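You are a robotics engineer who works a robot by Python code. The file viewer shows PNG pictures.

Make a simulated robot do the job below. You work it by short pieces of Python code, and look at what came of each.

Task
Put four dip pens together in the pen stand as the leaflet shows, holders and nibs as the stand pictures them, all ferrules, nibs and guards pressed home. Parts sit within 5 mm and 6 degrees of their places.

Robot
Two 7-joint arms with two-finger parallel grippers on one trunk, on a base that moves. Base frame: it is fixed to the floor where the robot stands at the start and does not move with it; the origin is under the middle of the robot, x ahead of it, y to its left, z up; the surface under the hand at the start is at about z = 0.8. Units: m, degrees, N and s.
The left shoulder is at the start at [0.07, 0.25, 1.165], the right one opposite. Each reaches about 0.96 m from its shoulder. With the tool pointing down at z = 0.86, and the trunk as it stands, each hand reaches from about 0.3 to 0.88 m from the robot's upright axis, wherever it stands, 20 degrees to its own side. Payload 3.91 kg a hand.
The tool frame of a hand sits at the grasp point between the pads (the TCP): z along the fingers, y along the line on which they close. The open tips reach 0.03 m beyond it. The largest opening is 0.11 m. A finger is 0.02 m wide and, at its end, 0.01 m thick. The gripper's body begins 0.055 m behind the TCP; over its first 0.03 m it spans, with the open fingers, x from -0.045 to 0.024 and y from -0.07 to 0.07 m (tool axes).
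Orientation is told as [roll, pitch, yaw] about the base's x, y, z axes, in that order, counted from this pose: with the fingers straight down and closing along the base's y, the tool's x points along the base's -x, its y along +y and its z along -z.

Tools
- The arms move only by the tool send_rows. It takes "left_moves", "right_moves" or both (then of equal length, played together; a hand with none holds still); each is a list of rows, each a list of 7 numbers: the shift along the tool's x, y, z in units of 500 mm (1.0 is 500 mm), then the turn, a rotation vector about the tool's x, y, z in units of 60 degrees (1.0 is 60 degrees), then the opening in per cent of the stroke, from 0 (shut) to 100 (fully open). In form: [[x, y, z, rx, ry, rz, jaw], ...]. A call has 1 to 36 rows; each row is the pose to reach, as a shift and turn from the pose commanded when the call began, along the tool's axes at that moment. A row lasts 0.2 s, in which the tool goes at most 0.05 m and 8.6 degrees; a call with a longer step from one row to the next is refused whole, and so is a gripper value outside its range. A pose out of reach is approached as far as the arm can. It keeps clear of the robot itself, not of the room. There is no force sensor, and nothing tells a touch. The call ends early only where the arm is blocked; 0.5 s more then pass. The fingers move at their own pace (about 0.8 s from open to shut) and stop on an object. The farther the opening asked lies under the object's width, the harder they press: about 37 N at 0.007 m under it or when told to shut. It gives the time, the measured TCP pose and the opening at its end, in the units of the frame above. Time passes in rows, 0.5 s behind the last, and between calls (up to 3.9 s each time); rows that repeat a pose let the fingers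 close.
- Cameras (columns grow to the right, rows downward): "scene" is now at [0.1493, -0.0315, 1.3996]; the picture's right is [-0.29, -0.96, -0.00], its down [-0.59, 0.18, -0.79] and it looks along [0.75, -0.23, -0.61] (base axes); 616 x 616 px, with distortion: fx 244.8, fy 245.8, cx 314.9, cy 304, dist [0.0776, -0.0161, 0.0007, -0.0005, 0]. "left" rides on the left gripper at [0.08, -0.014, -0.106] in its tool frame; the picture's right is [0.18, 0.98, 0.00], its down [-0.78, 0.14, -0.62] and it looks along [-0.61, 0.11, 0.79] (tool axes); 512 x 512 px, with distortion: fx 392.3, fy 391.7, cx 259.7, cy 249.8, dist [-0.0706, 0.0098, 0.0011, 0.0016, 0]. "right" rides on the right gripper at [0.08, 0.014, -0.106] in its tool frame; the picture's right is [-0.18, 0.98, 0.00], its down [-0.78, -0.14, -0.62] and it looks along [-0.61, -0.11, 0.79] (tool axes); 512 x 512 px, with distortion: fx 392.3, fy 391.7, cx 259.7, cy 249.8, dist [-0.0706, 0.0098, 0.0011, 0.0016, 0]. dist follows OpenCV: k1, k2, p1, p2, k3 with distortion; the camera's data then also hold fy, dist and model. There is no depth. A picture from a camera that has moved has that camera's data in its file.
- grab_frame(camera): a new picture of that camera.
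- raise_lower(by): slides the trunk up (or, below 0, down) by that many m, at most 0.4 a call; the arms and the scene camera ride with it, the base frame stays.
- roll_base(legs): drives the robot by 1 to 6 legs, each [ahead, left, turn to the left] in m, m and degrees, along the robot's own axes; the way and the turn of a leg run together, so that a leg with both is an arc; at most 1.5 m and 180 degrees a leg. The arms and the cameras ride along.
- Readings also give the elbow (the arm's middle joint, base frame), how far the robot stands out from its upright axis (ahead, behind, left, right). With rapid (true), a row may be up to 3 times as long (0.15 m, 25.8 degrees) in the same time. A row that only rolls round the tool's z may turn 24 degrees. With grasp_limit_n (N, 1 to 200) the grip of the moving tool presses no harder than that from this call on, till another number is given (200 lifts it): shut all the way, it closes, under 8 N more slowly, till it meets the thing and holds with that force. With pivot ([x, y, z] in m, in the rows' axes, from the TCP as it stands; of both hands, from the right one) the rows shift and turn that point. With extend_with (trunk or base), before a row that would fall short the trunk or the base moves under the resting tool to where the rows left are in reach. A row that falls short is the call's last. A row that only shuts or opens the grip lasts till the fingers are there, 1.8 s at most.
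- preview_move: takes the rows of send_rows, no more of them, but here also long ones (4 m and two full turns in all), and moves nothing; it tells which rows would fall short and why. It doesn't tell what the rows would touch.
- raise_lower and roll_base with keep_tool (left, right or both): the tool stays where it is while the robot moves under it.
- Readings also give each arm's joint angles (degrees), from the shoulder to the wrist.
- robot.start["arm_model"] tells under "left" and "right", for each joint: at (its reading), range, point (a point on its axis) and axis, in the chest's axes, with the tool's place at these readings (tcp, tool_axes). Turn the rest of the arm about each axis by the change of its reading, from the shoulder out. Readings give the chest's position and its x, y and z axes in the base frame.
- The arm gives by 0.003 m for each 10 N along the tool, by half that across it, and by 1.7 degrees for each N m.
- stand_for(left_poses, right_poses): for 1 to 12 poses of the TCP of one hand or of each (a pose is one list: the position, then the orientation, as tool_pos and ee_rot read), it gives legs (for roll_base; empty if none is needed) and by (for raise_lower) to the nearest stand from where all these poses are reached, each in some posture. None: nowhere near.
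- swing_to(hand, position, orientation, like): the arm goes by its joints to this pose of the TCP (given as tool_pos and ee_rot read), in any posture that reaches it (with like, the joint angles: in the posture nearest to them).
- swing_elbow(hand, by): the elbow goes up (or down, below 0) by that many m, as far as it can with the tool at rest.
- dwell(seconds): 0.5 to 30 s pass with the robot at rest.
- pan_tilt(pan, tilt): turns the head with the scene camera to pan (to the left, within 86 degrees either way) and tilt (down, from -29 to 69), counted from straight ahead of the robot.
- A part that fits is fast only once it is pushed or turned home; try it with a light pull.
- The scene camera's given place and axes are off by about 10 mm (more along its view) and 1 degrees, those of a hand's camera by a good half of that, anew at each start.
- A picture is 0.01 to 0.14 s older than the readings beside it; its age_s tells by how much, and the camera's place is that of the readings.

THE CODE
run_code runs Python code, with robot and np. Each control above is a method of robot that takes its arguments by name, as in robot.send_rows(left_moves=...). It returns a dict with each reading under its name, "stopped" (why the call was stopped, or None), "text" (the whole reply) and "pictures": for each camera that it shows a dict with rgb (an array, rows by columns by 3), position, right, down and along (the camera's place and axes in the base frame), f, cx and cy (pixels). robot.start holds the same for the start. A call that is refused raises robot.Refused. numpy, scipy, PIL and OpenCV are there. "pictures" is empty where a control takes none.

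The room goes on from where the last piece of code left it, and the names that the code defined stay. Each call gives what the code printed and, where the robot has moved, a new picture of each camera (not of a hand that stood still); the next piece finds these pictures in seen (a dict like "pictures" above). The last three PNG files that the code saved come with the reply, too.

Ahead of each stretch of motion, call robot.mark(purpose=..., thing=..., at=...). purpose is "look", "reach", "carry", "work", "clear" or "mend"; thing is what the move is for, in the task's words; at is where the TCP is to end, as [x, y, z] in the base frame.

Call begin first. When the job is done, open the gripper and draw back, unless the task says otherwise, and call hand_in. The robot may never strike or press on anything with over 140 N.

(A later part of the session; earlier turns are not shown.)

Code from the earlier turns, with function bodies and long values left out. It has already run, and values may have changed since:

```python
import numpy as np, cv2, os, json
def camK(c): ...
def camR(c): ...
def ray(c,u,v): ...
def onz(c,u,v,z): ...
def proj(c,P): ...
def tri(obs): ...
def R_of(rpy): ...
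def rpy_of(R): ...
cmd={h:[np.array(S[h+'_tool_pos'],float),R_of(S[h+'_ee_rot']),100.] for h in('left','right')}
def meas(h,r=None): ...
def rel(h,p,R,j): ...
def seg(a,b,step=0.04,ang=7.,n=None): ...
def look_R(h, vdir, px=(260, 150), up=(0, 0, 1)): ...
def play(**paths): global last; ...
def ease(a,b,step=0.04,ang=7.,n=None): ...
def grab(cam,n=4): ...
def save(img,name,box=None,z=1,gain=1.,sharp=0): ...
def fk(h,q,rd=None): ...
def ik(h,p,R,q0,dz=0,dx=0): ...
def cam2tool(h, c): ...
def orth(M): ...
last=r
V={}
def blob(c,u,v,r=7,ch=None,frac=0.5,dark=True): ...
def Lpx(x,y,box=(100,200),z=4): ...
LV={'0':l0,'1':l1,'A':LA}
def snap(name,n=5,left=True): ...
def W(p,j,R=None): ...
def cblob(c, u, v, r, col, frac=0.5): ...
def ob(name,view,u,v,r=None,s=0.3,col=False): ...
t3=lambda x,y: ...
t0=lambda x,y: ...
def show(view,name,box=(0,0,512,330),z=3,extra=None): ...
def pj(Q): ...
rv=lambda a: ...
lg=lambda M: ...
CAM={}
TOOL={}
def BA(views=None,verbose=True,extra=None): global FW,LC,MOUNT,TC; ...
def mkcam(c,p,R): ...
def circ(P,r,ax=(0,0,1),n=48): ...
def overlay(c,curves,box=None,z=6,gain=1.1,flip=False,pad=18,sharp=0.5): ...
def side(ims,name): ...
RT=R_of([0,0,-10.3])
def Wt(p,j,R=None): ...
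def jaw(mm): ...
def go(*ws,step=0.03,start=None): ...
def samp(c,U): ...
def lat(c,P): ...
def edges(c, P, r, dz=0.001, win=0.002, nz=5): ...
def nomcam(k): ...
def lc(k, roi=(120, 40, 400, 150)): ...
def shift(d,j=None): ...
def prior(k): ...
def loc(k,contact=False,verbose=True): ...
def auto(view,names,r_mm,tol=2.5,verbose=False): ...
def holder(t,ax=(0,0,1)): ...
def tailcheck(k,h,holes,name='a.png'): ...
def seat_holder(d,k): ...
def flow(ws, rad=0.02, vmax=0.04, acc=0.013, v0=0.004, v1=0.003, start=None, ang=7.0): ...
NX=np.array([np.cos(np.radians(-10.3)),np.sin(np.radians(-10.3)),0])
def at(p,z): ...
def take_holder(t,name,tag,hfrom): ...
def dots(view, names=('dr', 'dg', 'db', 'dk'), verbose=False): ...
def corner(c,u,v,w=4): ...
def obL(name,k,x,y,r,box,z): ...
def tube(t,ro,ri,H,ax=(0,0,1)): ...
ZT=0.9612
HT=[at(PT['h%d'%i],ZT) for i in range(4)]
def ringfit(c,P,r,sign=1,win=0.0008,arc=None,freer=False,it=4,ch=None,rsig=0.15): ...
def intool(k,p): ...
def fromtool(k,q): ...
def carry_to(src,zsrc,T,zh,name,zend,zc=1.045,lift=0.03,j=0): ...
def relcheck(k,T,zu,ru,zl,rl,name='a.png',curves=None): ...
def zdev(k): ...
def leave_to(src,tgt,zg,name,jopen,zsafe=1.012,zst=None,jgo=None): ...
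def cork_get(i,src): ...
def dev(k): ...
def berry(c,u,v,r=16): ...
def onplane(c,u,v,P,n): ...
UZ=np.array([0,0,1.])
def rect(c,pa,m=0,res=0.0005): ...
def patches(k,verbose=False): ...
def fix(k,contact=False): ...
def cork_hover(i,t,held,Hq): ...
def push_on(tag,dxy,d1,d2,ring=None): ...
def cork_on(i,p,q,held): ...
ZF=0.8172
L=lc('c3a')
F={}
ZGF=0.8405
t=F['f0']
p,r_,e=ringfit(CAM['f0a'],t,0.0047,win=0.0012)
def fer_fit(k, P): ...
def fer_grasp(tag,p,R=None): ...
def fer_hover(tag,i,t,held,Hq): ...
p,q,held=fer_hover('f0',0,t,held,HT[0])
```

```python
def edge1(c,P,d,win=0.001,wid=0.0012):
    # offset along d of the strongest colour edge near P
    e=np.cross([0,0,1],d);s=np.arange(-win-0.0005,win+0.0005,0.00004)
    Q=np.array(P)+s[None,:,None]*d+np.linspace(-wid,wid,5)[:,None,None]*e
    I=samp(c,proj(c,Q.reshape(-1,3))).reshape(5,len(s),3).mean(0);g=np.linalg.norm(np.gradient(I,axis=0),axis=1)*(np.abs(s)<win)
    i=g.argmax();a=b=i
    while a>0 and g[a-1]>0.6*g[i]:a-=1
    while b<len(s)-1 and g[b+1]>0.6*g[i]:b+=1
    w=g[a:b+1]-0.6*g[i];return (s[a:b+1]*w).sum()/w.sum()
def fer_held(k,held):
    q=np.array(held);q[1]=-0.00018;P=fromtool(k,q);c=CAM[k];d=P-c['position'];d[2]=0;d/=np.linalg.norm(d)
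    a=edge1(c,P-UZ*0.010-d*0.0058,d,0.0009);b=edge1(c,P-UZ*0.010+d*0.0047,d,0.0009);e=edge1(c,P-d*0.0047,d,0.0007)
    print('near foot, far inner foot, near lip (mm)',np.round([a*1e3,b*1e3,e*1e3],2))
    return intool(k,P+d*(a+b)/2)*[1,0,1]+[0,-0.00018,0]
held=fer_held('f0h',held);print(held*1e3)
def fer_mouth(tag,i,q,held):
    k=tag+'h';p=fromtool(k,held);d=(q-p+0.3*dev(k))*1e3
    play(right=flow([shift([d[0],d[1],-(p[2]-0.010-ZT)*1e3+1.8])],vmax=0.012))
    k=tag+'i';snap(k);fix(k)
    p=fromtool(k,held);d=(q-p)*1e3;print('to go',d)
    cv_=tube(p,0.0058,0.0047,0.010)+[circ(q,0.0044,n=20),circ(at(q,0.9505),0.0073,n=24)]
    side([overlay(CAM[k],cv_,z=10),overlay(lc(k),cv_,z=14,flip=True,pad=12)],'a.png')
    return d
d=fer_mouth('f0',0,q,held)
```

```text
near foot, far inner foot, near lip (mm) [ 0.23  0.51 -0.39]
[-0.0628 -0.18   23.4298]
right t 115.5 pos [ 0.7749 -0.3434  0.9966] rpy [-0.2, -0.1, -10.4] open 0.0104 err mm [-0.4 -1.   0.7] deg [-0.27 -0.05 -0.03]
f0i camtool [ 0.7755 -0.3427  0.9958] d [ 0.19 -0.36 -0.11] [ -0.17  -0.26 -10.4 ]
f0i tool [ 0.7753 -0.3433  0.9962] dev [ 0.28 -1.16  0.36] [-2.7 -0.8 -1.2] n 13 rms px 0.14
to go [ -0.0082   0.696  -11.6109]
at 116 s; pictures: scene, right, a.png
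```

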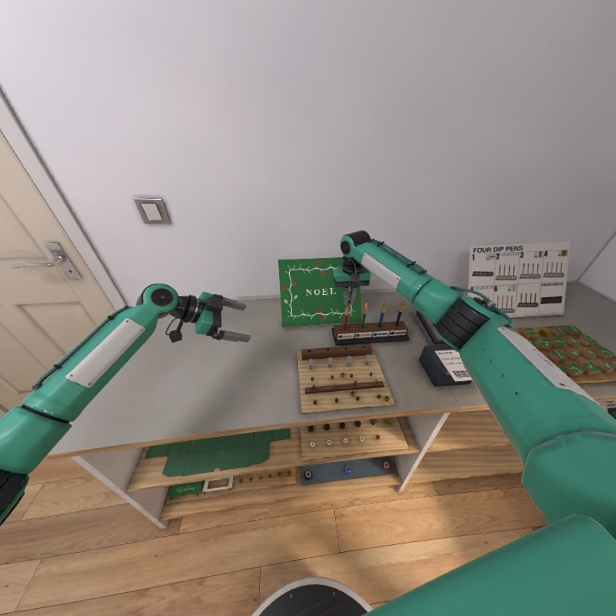

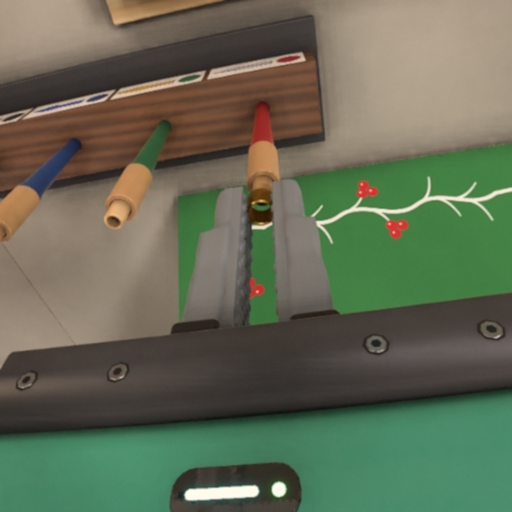

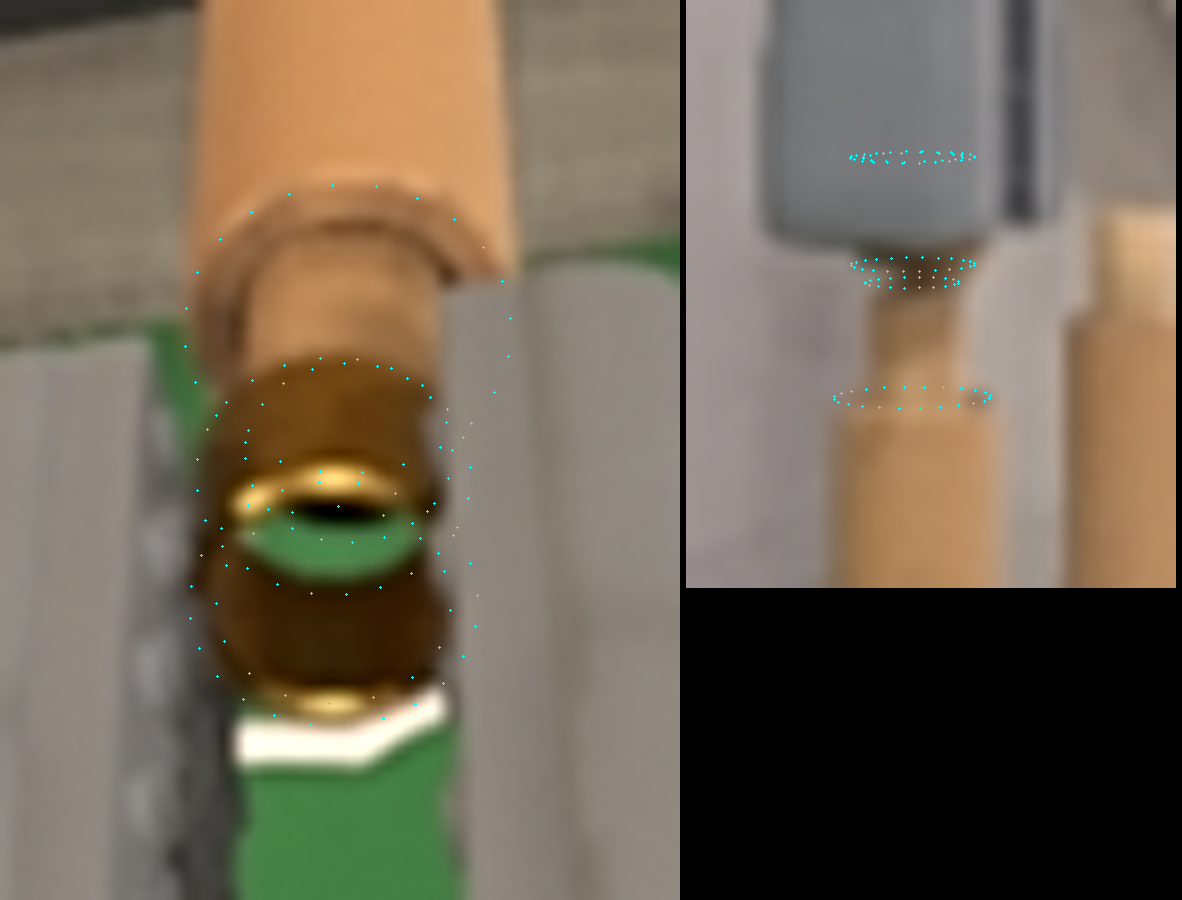

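```python
def tmpl_shift(k0,k1,box=(249,196,272,228)):
    a=V[k0]['rgb'][box[1]:box[3],box[0]:box[2]].astype(np.float32);m=8
    b=V[k1]['rgb'][box[1]-m:box[3]+m,box[0]-m:box[2]+m].astype(np.float32)
    a=cv2.resize(a,None,fx=4,fy=4,interpolation=cv2.INTER_CUBIC);b=cv2.resize(b,None,fx=4,fy=4,interpolation=cv2.INTER_CUBIC)
    M=cv2.matchTemplate(b,a,cv2.TM_CCOEFF_NORMED);j,i=np.unravel_index(M.argmax(),M.shape);return i/4-m,j/4-m,round(float(M.max()),2)
def state(k,held):
    snap(k);fix(k,True);p=fromtool(k,held);print('   part top z',round(p[2],4),'xy',p[:2])
play(right=[shift([0,0.6,-0.5])]+flow([shift([0,0.6,-6])],vmax=0.003,start=shift([0,0.6,-0.5])))
state('f0s1',held)
if dev('f0s1')[2]<0.0015:
    play(right=flow([shift([0,0,-6.5])],vmax=0.003));state('f0s2',held)
ks=[k for k in('f0i','f0s1','f0s2') if k in V]
side([overlay(V[k],[],box=(235,165,290,240),z=7,gain=1.3) for k in ks]+[overlay(LV[ks[-1]],[],box=(255,150,300,200),z=10,flip=True)],'a.png')
```

```text
right t 116.7 pos [ 0.7758 -0.3431  0.9899] rpy [-0.2, -0.1, -10.5] open 0.0104 err mm [ 0.5 -1.3 -0. ] deg [-0.27 -0.05 -0.13]
f0s1 camtool [ 0.7753 -0.3414  0.9903] d [0.06 0.37 0.34] [ -0.25  -0.14 -10.38]
f0s1 tool [ 0.7754 -0.3423  0.9899] dev [ 0.37 -0.76  0.02] [-4.  -0.9 -1.8] n 13 rms px 0.16
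   part top z 0.9665 xy [ 0.7754 -0.3426]
right t 117.8 pos [ 0.7748 -0.3426  0.9842] rpy [-0.2, -0.1, -10.5] open 0.0104 err mm [-0.5 -0.8  0.8] deg [-0.27 -0.05 -0.13]
f0s2 camtool [ 0.7767 -0.3415  0.9828] d [ 1.46  0.24 -0.63] [ -0.16  -0.17 -10.37]
f0s2 tool [ 0.7751 -0.3424  0.9833] dev [ 0.13 -0.84 -0.08] [-3.4 -1.  -1.7] n 12 rms px 0.13
   part top z 0.9599 xy [ 0.7752 -0.3427]
at 118 s; pictures: scene, right, a.png
```

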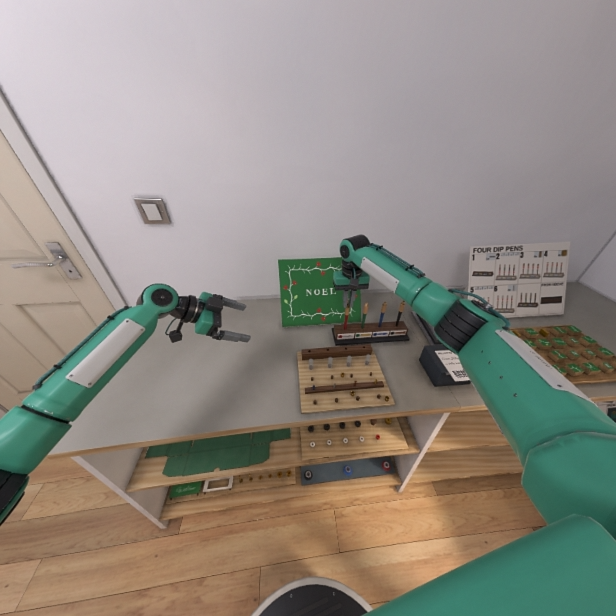

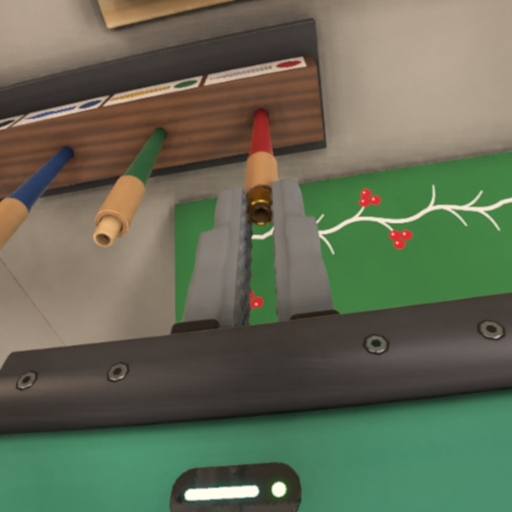

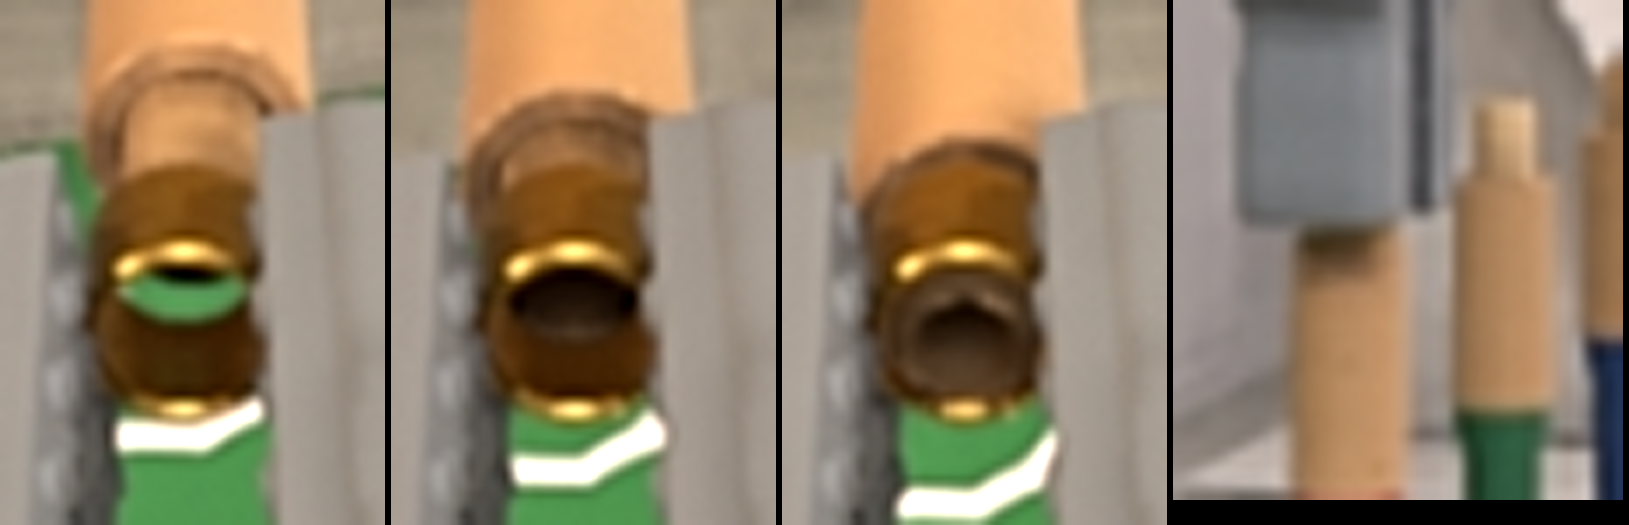

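```python
play(right=flow([shift([0,0,-3])],vmax=0.003));state('f0s3',held)
play(right=flow([shift([0,0,-3])],vmax=0.003));state('f0s4',held)
ks=['f0s2','f0s3','f0s4']
side([overlay(V[k],[],box=(235,165,290,240),z=7,gain=1.3) for k in ks]+[overlay(LV[ks[-1]],[],box=(255,150,300,200),z=10,flip=True)],'a.png')
```

```text
right t 118.4 pos [ 0.7746 -0.342   0.9844] rpy [-0.2, -0.2, -10.4] open 0.0104 err mm [-0.7 -0.2  4. ] deg [-0.29 -0.15 -0.03]
f0s3 camtool [ 0.7752 -0.3416  0.9844] d [-0.06  0.15  4.02] [ -0.28  -0.33 -10.3 ]
f0s3 tool [ 0.7749 -0.3417  0.9835] dev [-0.07 -0.15  3.11] [-4.1 -3.2 -1.3] n 11 rms px 0.12
   part top z 0.9601 xy [ 0.775 -0.342]
right t 119.3 pos [ 0.7757 -0.3407  0.983 ] rpy [-0.2, -0.2, -10.4] open 0.0104 err mm [0.4 1.1 5.6] deg [-0.29 -0.15 -0.03]
f0s4 camtool [ 0.7761 -0.3398  0.9828] d [0.86 1.94 5.41] [ -0.19  -0.41 -10.41]
f0s4 tool [ 0.7756 -0.3413  0.9832] dev [0.64 0.3  5.86] [-4.4 -4.3 -1.6] n 11 rms px 0.14
   part top z 0.9598 xy [ 0.7758 -0.3416]
at 119 s; pictures: scene, a.png
```

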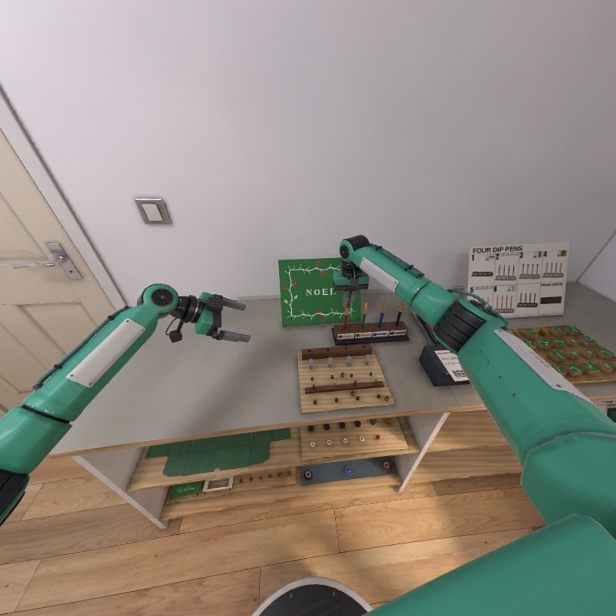

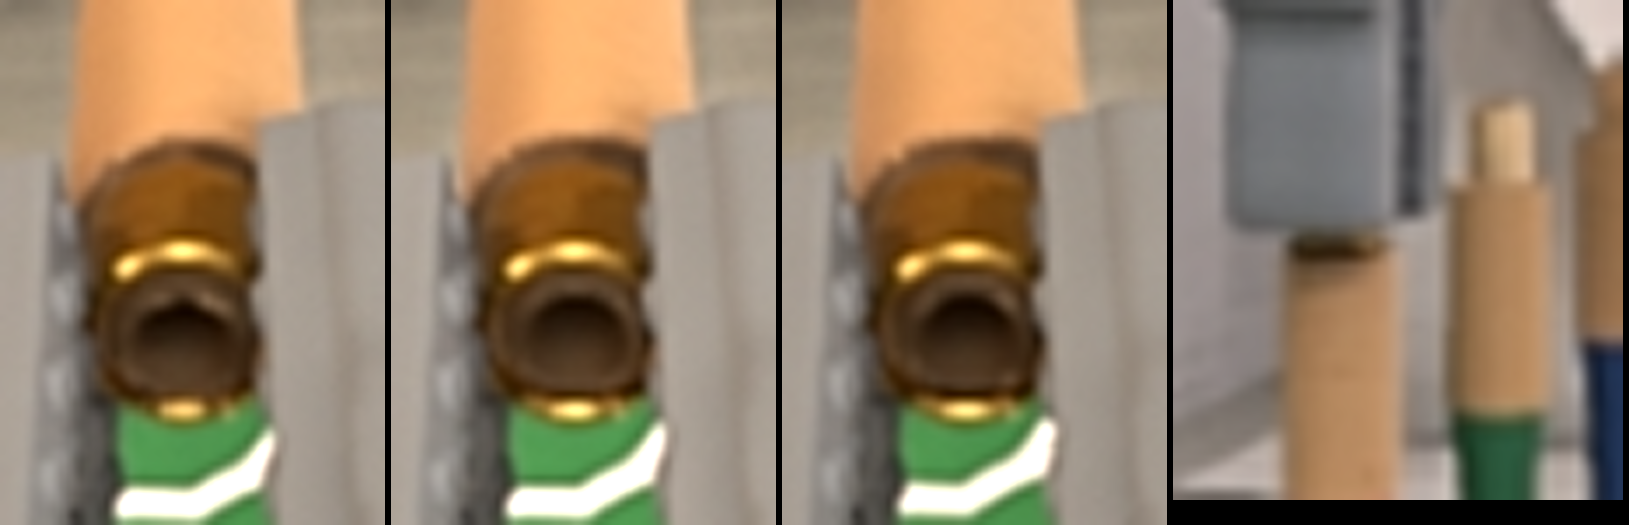

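```python
robot.mark(purpose='work',thing='ferrule',at=list(at(HT[0],0.986)))
play(right=flow([shift([0,0,9.5])],vmax=0.005));state('f0s5',held)
ks=['f0s4','f0s5']
side([overlay(V[k],[],box=(235,165,290,240),z=7,gain=1.3) for k in ks]+[overlay(LV[k],[],box=(255,120,300,200),z=10,flip=True) for k in ks],'a.png')
```

```text
right t 120.1 pos [ 0.7754 -0.3433  0.9865] rpy [-0.2, 0.0, -10.4] open 0.0104 err mm [ 0.1 -1.5 -0.4] deg [-0.25  0.05 -0.03]
f0s5 camtool [ 0.7765 -0.3436  0.9859] d [ 1.25 -1.84 -1.01] [ -0.28  -0.1  -10.44]
f0s5 tool [ 0.7756 -0.3426  0.9863] dev [ 0.63 -1.05 -0.56] [-2.9  0.2 -1.5] n 13 rms px 0.15
   part top z 0.9629 xy [ 0.7756 -0.3429]
at 120 s; pictures: scene, right, a.png
```

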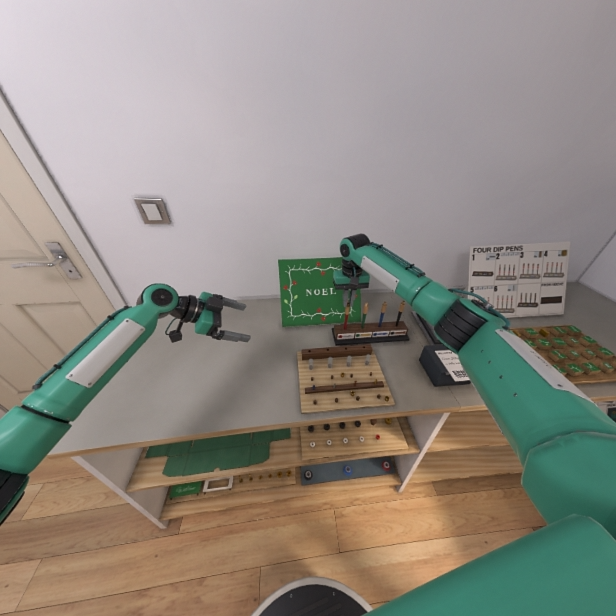

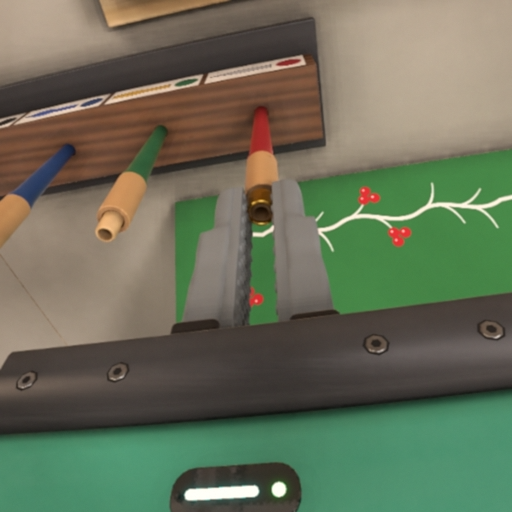

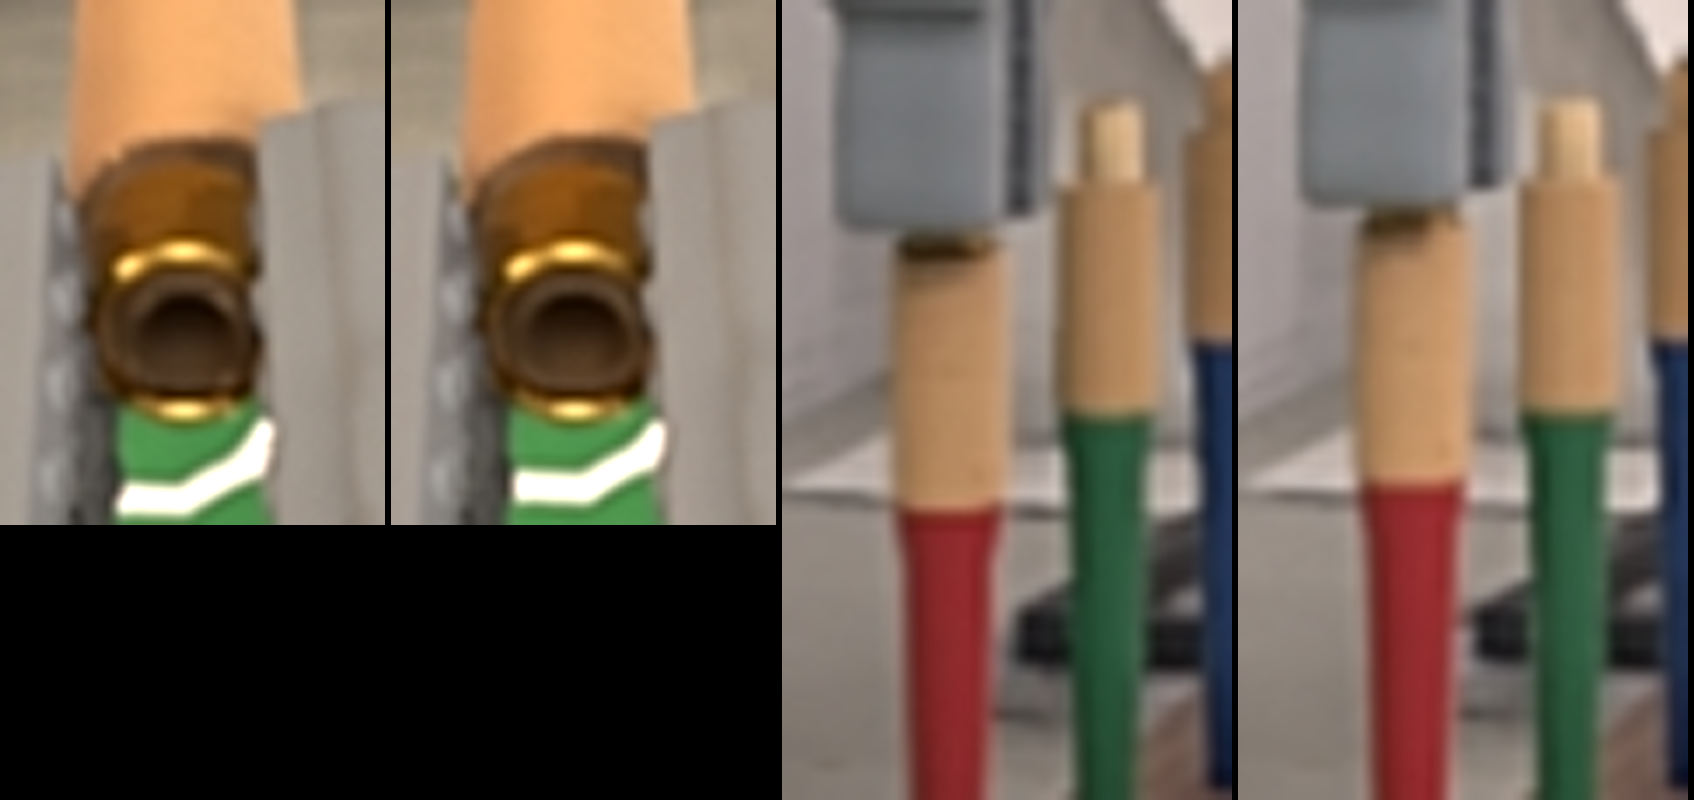

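```python
def let_go(tag,name,dz,j,q):
    robot.mark(purpose='clear',thing=name,at=list(at(q,1.02)))
    play(right=[shift([0,0,dz]),shift([0,0,dz],j)]);k=tag+'r';snap(k);fix(k)
def fer_reach(tag,src,t,R=None,j=18):
    robot.mark(purpose='reach',thing='ferrule',at=list(at(t,ZGF)))
    play(right=flow([Wt(at(src,1.012),cmd['right'][2])+[0.025],Wt(at(src-0.05*NX,1.012),j),Wt(at(t,0.91),j,R),Wt(at(t,ZGF+0.018),j,R)+[0.02]],rad=0.025))
    k=tag+'a';snap(k);loc(k)
    p,r_,e=ringfit(CAM[k],at(t,ZF),0.0047,win=0.0012);print(p,e,intool(k,p)*1e3)
    return p
let_go('f0','ferrule',-3.3,20,HT[0])
side([overlay(CAM['f0r'],tube(at(HT[0],0.9605),0.0058,0.0047,0.010),z=9)],'b.png')
t=F['f1'];p=fer_reach('f1',HT[0],t)
side([overlay(CAM['f1a'],tube(p,0.0058,0.0047,0.010),z=7,pad=55)],'a.png')
```

```text
right t 120.7 pos [ 0.776  -0.3428  0.9844] rpy [-0.1, 0.2, -10.4] open 0.0222 err mm [ 0.7 -1.   0.8] deg [-0.12  0.23 -0.03]
f0r camtool [ 0.776  -0.3421  0.9829] d [ 0.71 -0.37 -0.69] [ -0.21  -0.05 -10.41]
f0r tool [ 0.7756 -0.342   0.9834] dev [ 0.63 -0.42 -0.16] [-0.8  0.4 -1.1] n 11 rms px 0.13
right t 123.7 pos [ 0.6026 -0.2672  0.8586] rpy [-0.1, 0.2, -10.4] open 0.0203 err mm [-0.6 -1.4  0. ] deg [-0.12  0.23 -0.03]
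f1a camtool [ 0.604  -0.2656  0.8584] d [ 0.76  0.29 -0.2 ] [ -0.1   -0.04 -10.44]
f1a tool [ 0.603  -0.2661  0.8585] dev [ 0.2 -0.1 -0.  -0.5  0.5 -0.7] res 
[ 0.6027 -0.2661  0.8172] 0.12527534468480056 [ 0.2401 -0.0411 41.2893]
at 124 s; pictures: scene, right, b.png, a.png
```

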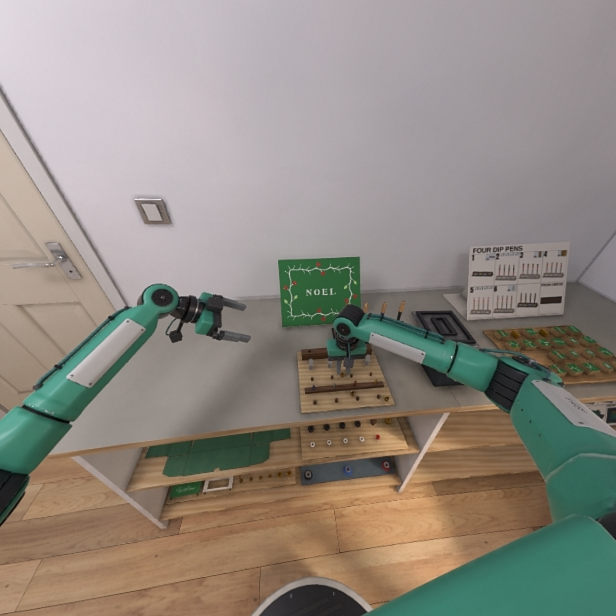

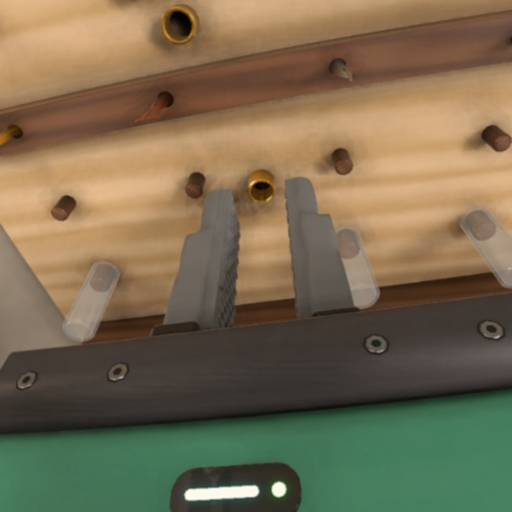

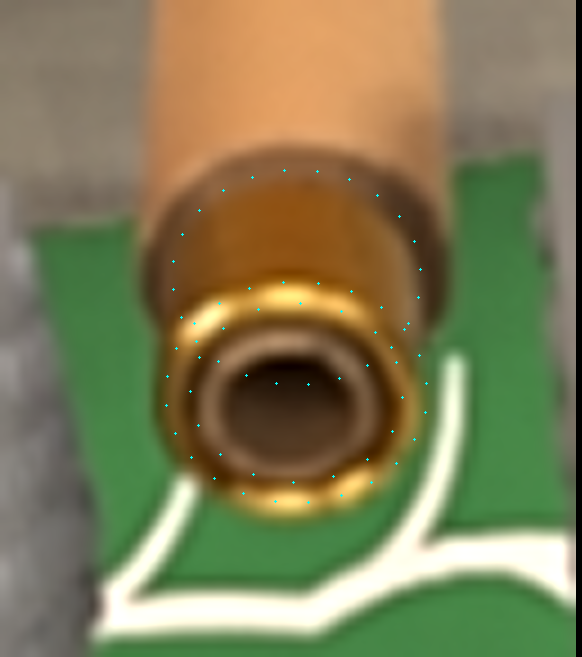

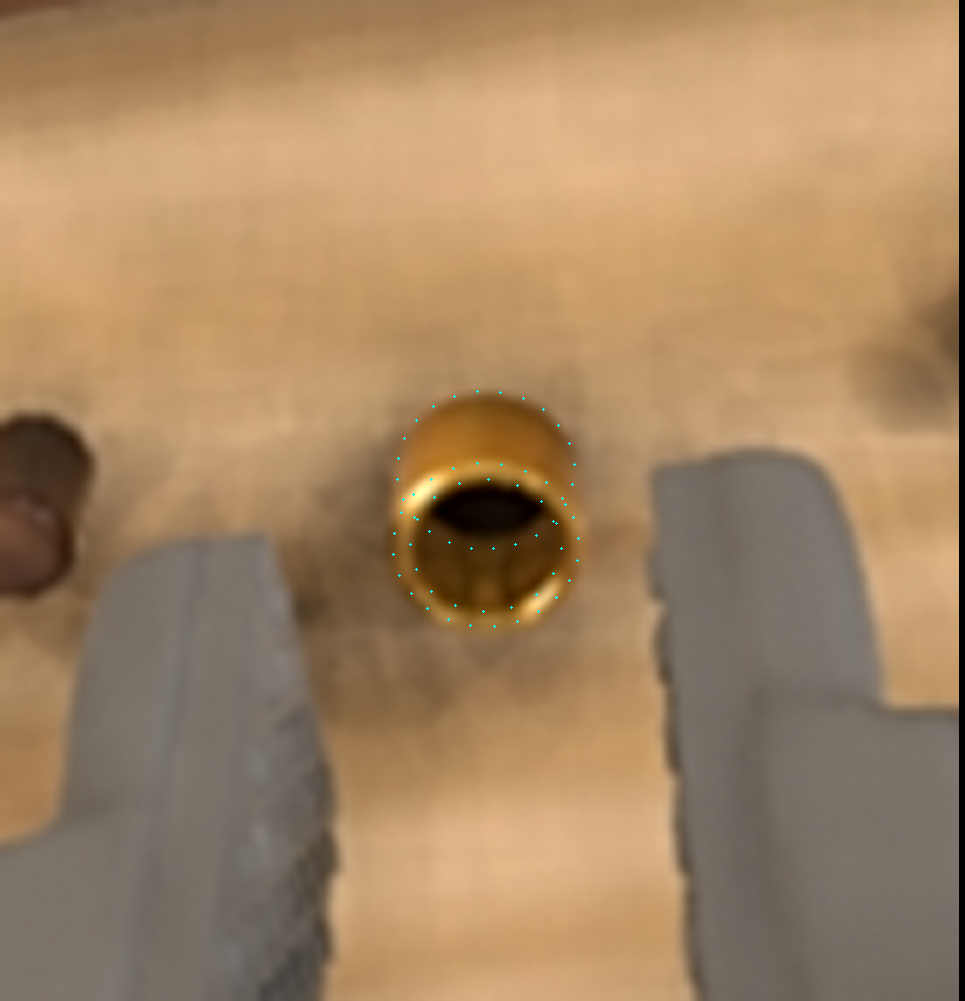

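```python
def fer_press(tag,i,d,held,q):
    c=[d[0]*0.85,d[1]*0.85]
    play(right=[shift(c+[-0.4])]+flow([shift(c+[-6])],vmax=0.003,start=shift(c+[-0.4])))
    state(tag+'s1',held)
    if dev(tag+'s1')[2]>0.0015: print('held back');return False
    z=prior(tag+'s1')[0][2]-held[2]
    robot.mark(purpose='work',thing='ferrule',at=list(at(q,0.9833)))
    play(right=flow([shift([0,0,(0.9599-z)*1e3-4.5])],vmax=0.004));state(tag+'s2',held)
    if fromtool(tag+'s2',held)[2]>0.9615: print('not home');return False
    up=dev(tag+'s2')[2]*1e3+3.0
    play(right=flow([shift([0,0,up])],vmax=0.005));state(tag+'s3',held)
    a=tmpl_shift(tag+'s2',tag+'s3',(250,172,274,190));b=tmpl_shift(tag+'s2',tag+'s3',(254,205,268,219));print('cork in picture',a,'shank top',b)
    ks=[tag+'s2',tag+'s3']
    side([overlay(V[k],[],box=(235,165,290,240),z=7,gain=1.3) for k in ks]+[overlay(LV[k],[],box=(230,120,300,200),z=7,flip=True) for k in ks],'b.png')
    return abs(a[1])<0.8 and abs(b[1])<0.8
held=fer_grasp('f1',p)
p,q,held=fer_hover('f1',1,t,held,HT[1])
held=fer_held('f1h',held);print(held*1e3)
d=fer_mouth('f1',1,q,held)
if np.hypot(*d[:2])<1.0: print(fer_press('f1',1,d,held,q))
```

```text
right t 124.5 pos [ 0.6027 -0.2678  0.8415] rpy [-0.1, 0.1, -10.4] open 0.0203 err mm [-0.3 -2.1  0.9] deg [-0.14  0.13 -0.03]
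f1p camtool [ 0.6028 -0.2663  0.8406] d [-0.26 -0.56  0.04] [ -0.2   -0.05 -10.41]
f1p tool [ 0.6027 -0.2663  0.8407] dev [ 0.  -0.4  0.2 -0.7  0.3 -0.6] res 
before [ 0.2848  0.5277 23.4969] 0.16250706855605987
right t 125.1 pos [ 0.6028 -0.2679  0.8414] rpy [-0.1, 0.2, -10.4] open 0.0101 err mm [-0.2 -2.2  0.8] deg [-0.12  0.23 -0.03]
f1g camtool [ 0.6029 -0.2664  0.8405] d [-0.15 -0.68 -0.05] [ -0.17   0.01 -10.41]
f1g tool [ 0.6027 -0.2663  0.8407] dev [ 0.1 -0.4  0.2 -0.6  0.6 -0.6] res 
held [ 0.0596 -0.0156 23.4791] 0.17926221618162894
right t 129.1 pos [ 0.7629 -0.4098  1.017 ] rpy [-0.1, 0.2, -10.4] open 0.0101 err mm [-0.1 -0.2  1.4] deg [-0.12  0.23 -0.03]
f1h camtool [ 0.7643 -0.4097  1.0165] d [ 1.29 -0.14  0.84] [ -0.2   -0.03 -10.37]
f1h tool [ 0.763  -0.4097  1.0162] dev [ 0.23 -0.32  0.52] [-1.3  0.9 -1. ] n 16 rms px 0.11
ferrule [ 0.0432 -0.3267 31.525 ] 0.20007230720612004 [ 0.2268 -0.0262 23.4792]
top [-0.0136 -0.404   0.    ] 0.03844209922792376
near foot, far inner foot, near lip (mm) [ 0.27  0.53 -0.32]
[-0.1639 -0.18   23.479 ]
right t 130.4 pos [ 0.7621 -0.4085  0.9966] rpy [-0.1, 0.2, -10.4] open 0.0101 err mm [-0.5  1.1  0.7] deg [-0.12  0.23 -0.03]
f1i camtool [ 0.7631 -0.4094  0.9949] d [ 0.47  0.2  -0.99] [ -0.07  -0.08 -10.39]
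f1i tool [ 0.7625 -0.4099  0.9959] dev [ 0.07 -0.5  -0.01] [-1.3  0.4 -1.1] n 14 rms px 0.09
to go [  0.0843   0.2979 -11.2623]
right t 131.4 pos [ 0.7622 -0.4095  0.9894] rpy [-0.2, 0.2, -10.4] open 0.0101 err mm [-0.5 -0.2 -0.5] deg [-0.22  0.25 -0.03]
f1s1 camtool [ 0.7626 -0.4095  0.9903] d [-0.07 -0.18  0.34] [ -0.22   0.07 -10.47]
f1s1 tool [ 0.7621 -0.4101  0.9895] dev [-0.44 -0.94 -0.45] [-2.9  2.3 -1.6] n 14 rms px 0.09
   part top z 0.966 xy [ 0.7621 -0.4103]
right t 132.3 pos [ 0.7616 -0.4091  0.9836] rpy [-0.1, -0.1, -10.4] open 0.0101 err mm [-1.1  0.2  4.8] deg [-0.17 -0.07 -0.03]
f1s2 camtool [ 0.7619 -0.4088  0.9831] d [-0.74  0.54  4.3 ] [ -0.1   -0.23 -10.39]
f1s2 tool [ 0.7618 -0.4091  0.9834] dev [-0.67 -0.01  4.49] [-2.5 -2.4 -1.5] n 14 rms px 0.08
   part top z 0.9599 xy [ 0.762  -0.4094]
right t 133.2 pos [ 0.7618 -0.4094  0.9862] rpy [-0.1, 0.0, -10.4] open 0.0101 err mm [-0.9 -0.1 -0.1] deg [-0.15  0.03 -0.03]
f1s3 camtool [ 0.7625 -0.4093  0.9855] d [-0.17  0.03 -0.89] [ -0.26   0.01 -10.47]
f1s3 tool [ 0.762  -0.4089  0.986 ] dev [-0.45  0.27 -0.35] [-2.2  0.6 -1.2] n 14 rms px 0.07
   part top z 0.9625 xy [ 0.7622 -0.4091]
cork in picture (np.float64(0.0), np.float64(-0.5), 0.99) shank top (np.float64(0.5), np.float64(-1.0), 0.95)
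False
at 133 s; pictures: scene, right, a.png, b.png
```

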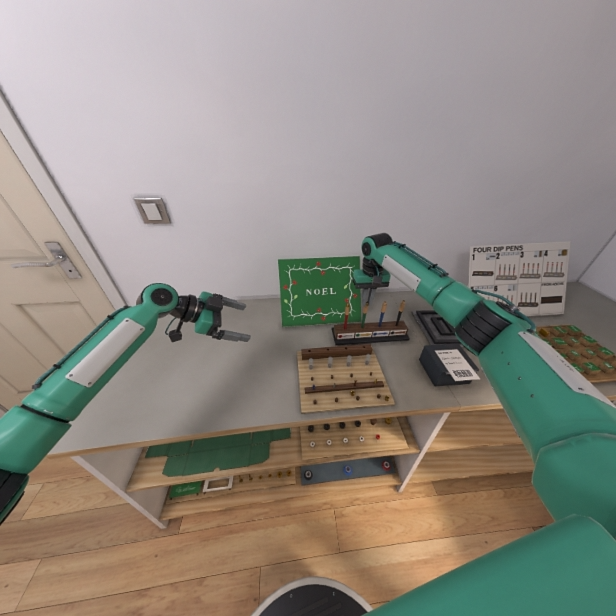

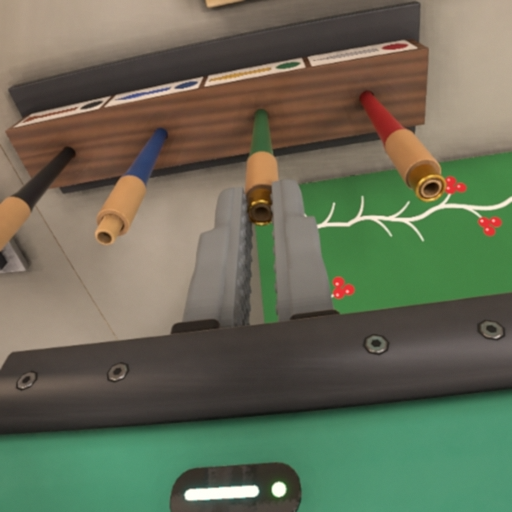

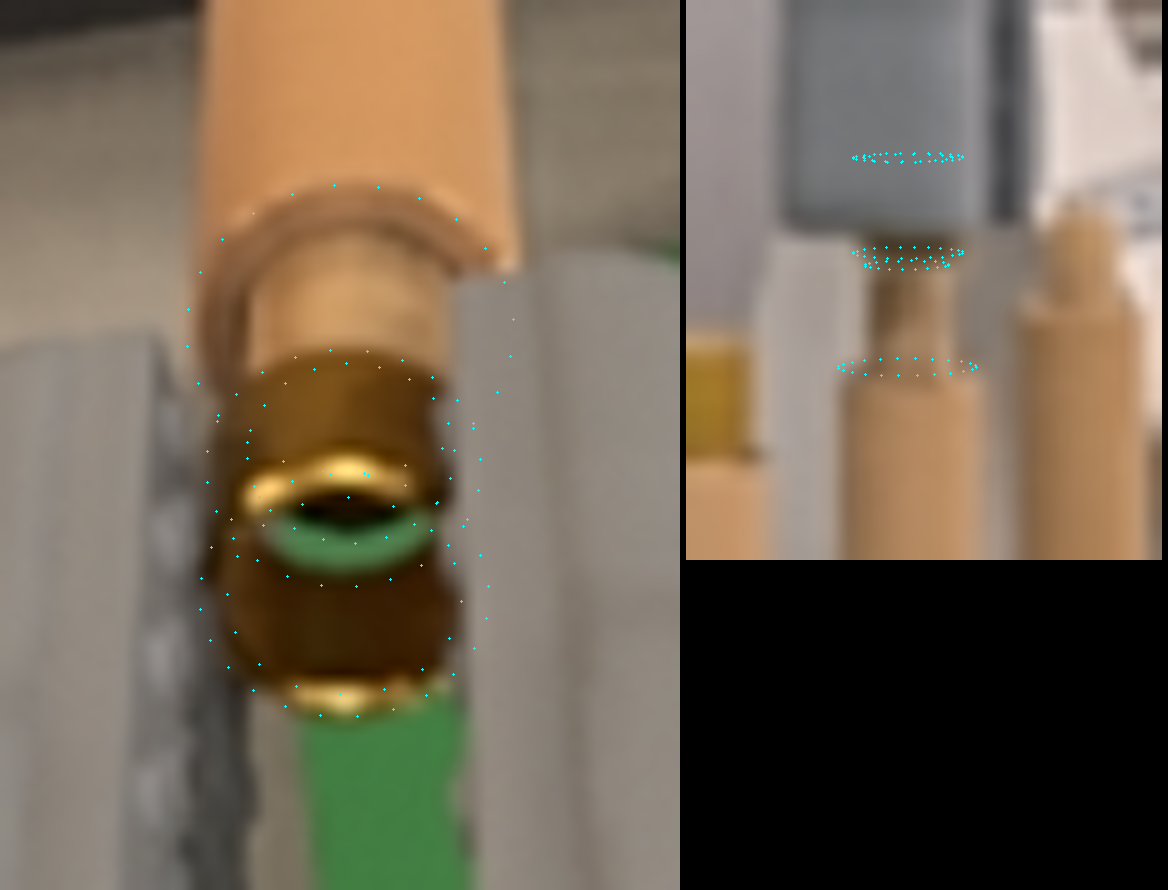

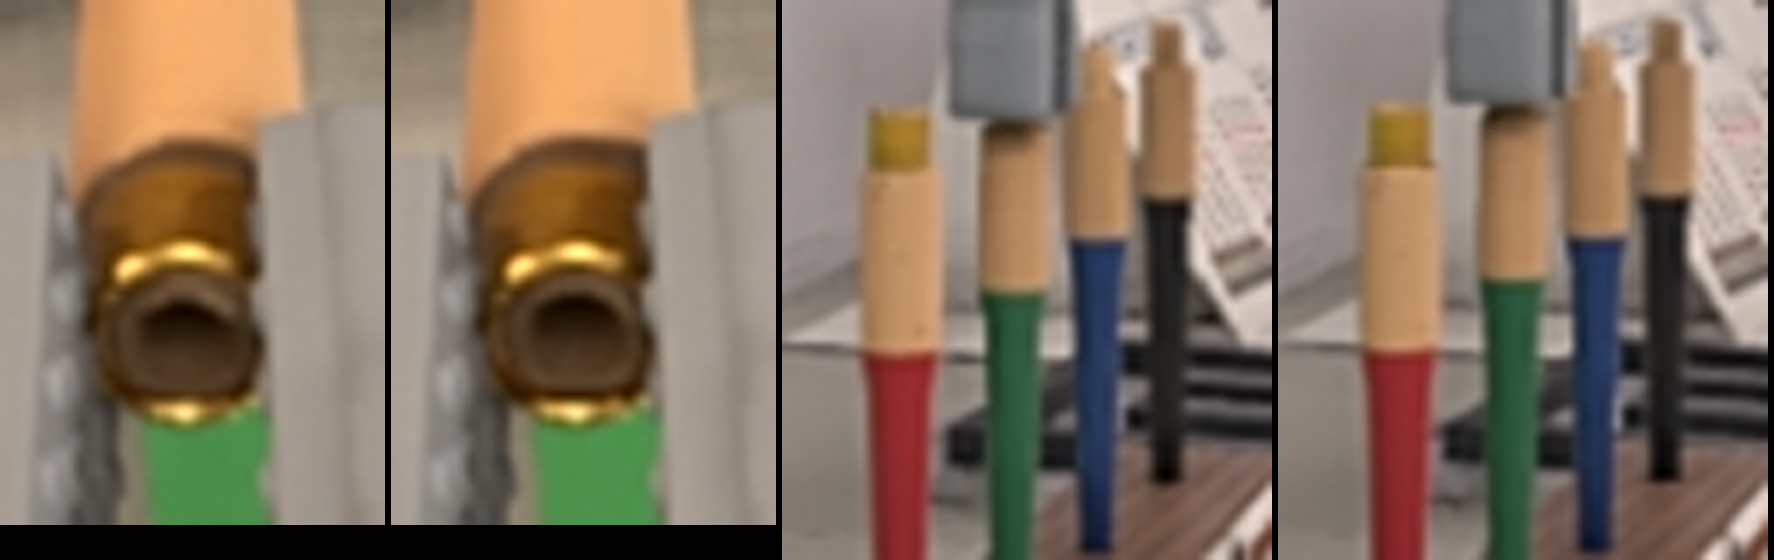

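```python
let_go('f1','ferrule',-3.0,20,HT[1])
t=F['f2'];p=fer_reach('f2',HT[1],t+NX*0.002)
p,r_,e=ringfit(CAM['f2a'],at(t,ZF),0.0047,win=0.0012);print(p,e,intool('f2a',p)*1e3)
side([overlay(CAM['f2a'],tube(p,0.0058,0.0047,0.010),z=6,pad=70)],'a.png')
```

```text
right t 134.0 pos [ 0.7625 -0.4094  0.9836] rpy [-0.1, 0.1, -10.4] open 0.0222 err mm [-0.2 -0.1  0.3] deg [-0.14  0.13 -0.03]
f1r camtool [ 0.7617 -0.4088  0.984 ] d [-0.97  0.55  0.68] [ -0.28   0.11 -10.3 ]
f1r tool [ 0.7617 -0.4095  0.9833] dev [-0.83 -0.32 -0.07] [-1.5  1.5 -0.8] n 14 rms px 0.1
right t 137.6 pos [ 0.5315 -0.2701  0.8603] rpy [0.0, 0.1, -10.4] open 0.0202 err mm [-1.9 -0.2  1.7] deg [-0.04  0.11 -0.03]
f2a camtool [ 0.5322 -0.2691  0.8585] d [-1.13  0.75 -0.09] [ -0.17   0.05 -10.35]
f2a tool [ 0.5325 -0.2699  0.8588] dev [-0.4  0.2  0.3 -0.4  0.5 -0.4] res 
[ 0.532  -0.2704  0.8172] 0.15736044536432495 [ 0.4025 -0.5358 41.5583]
[ 0.532  -0.2704  0.8172] 0.15741343185496565 [ 0.4015 -0.5349 41.5583]
at 138 s; pictures: scene, right, a.png
```

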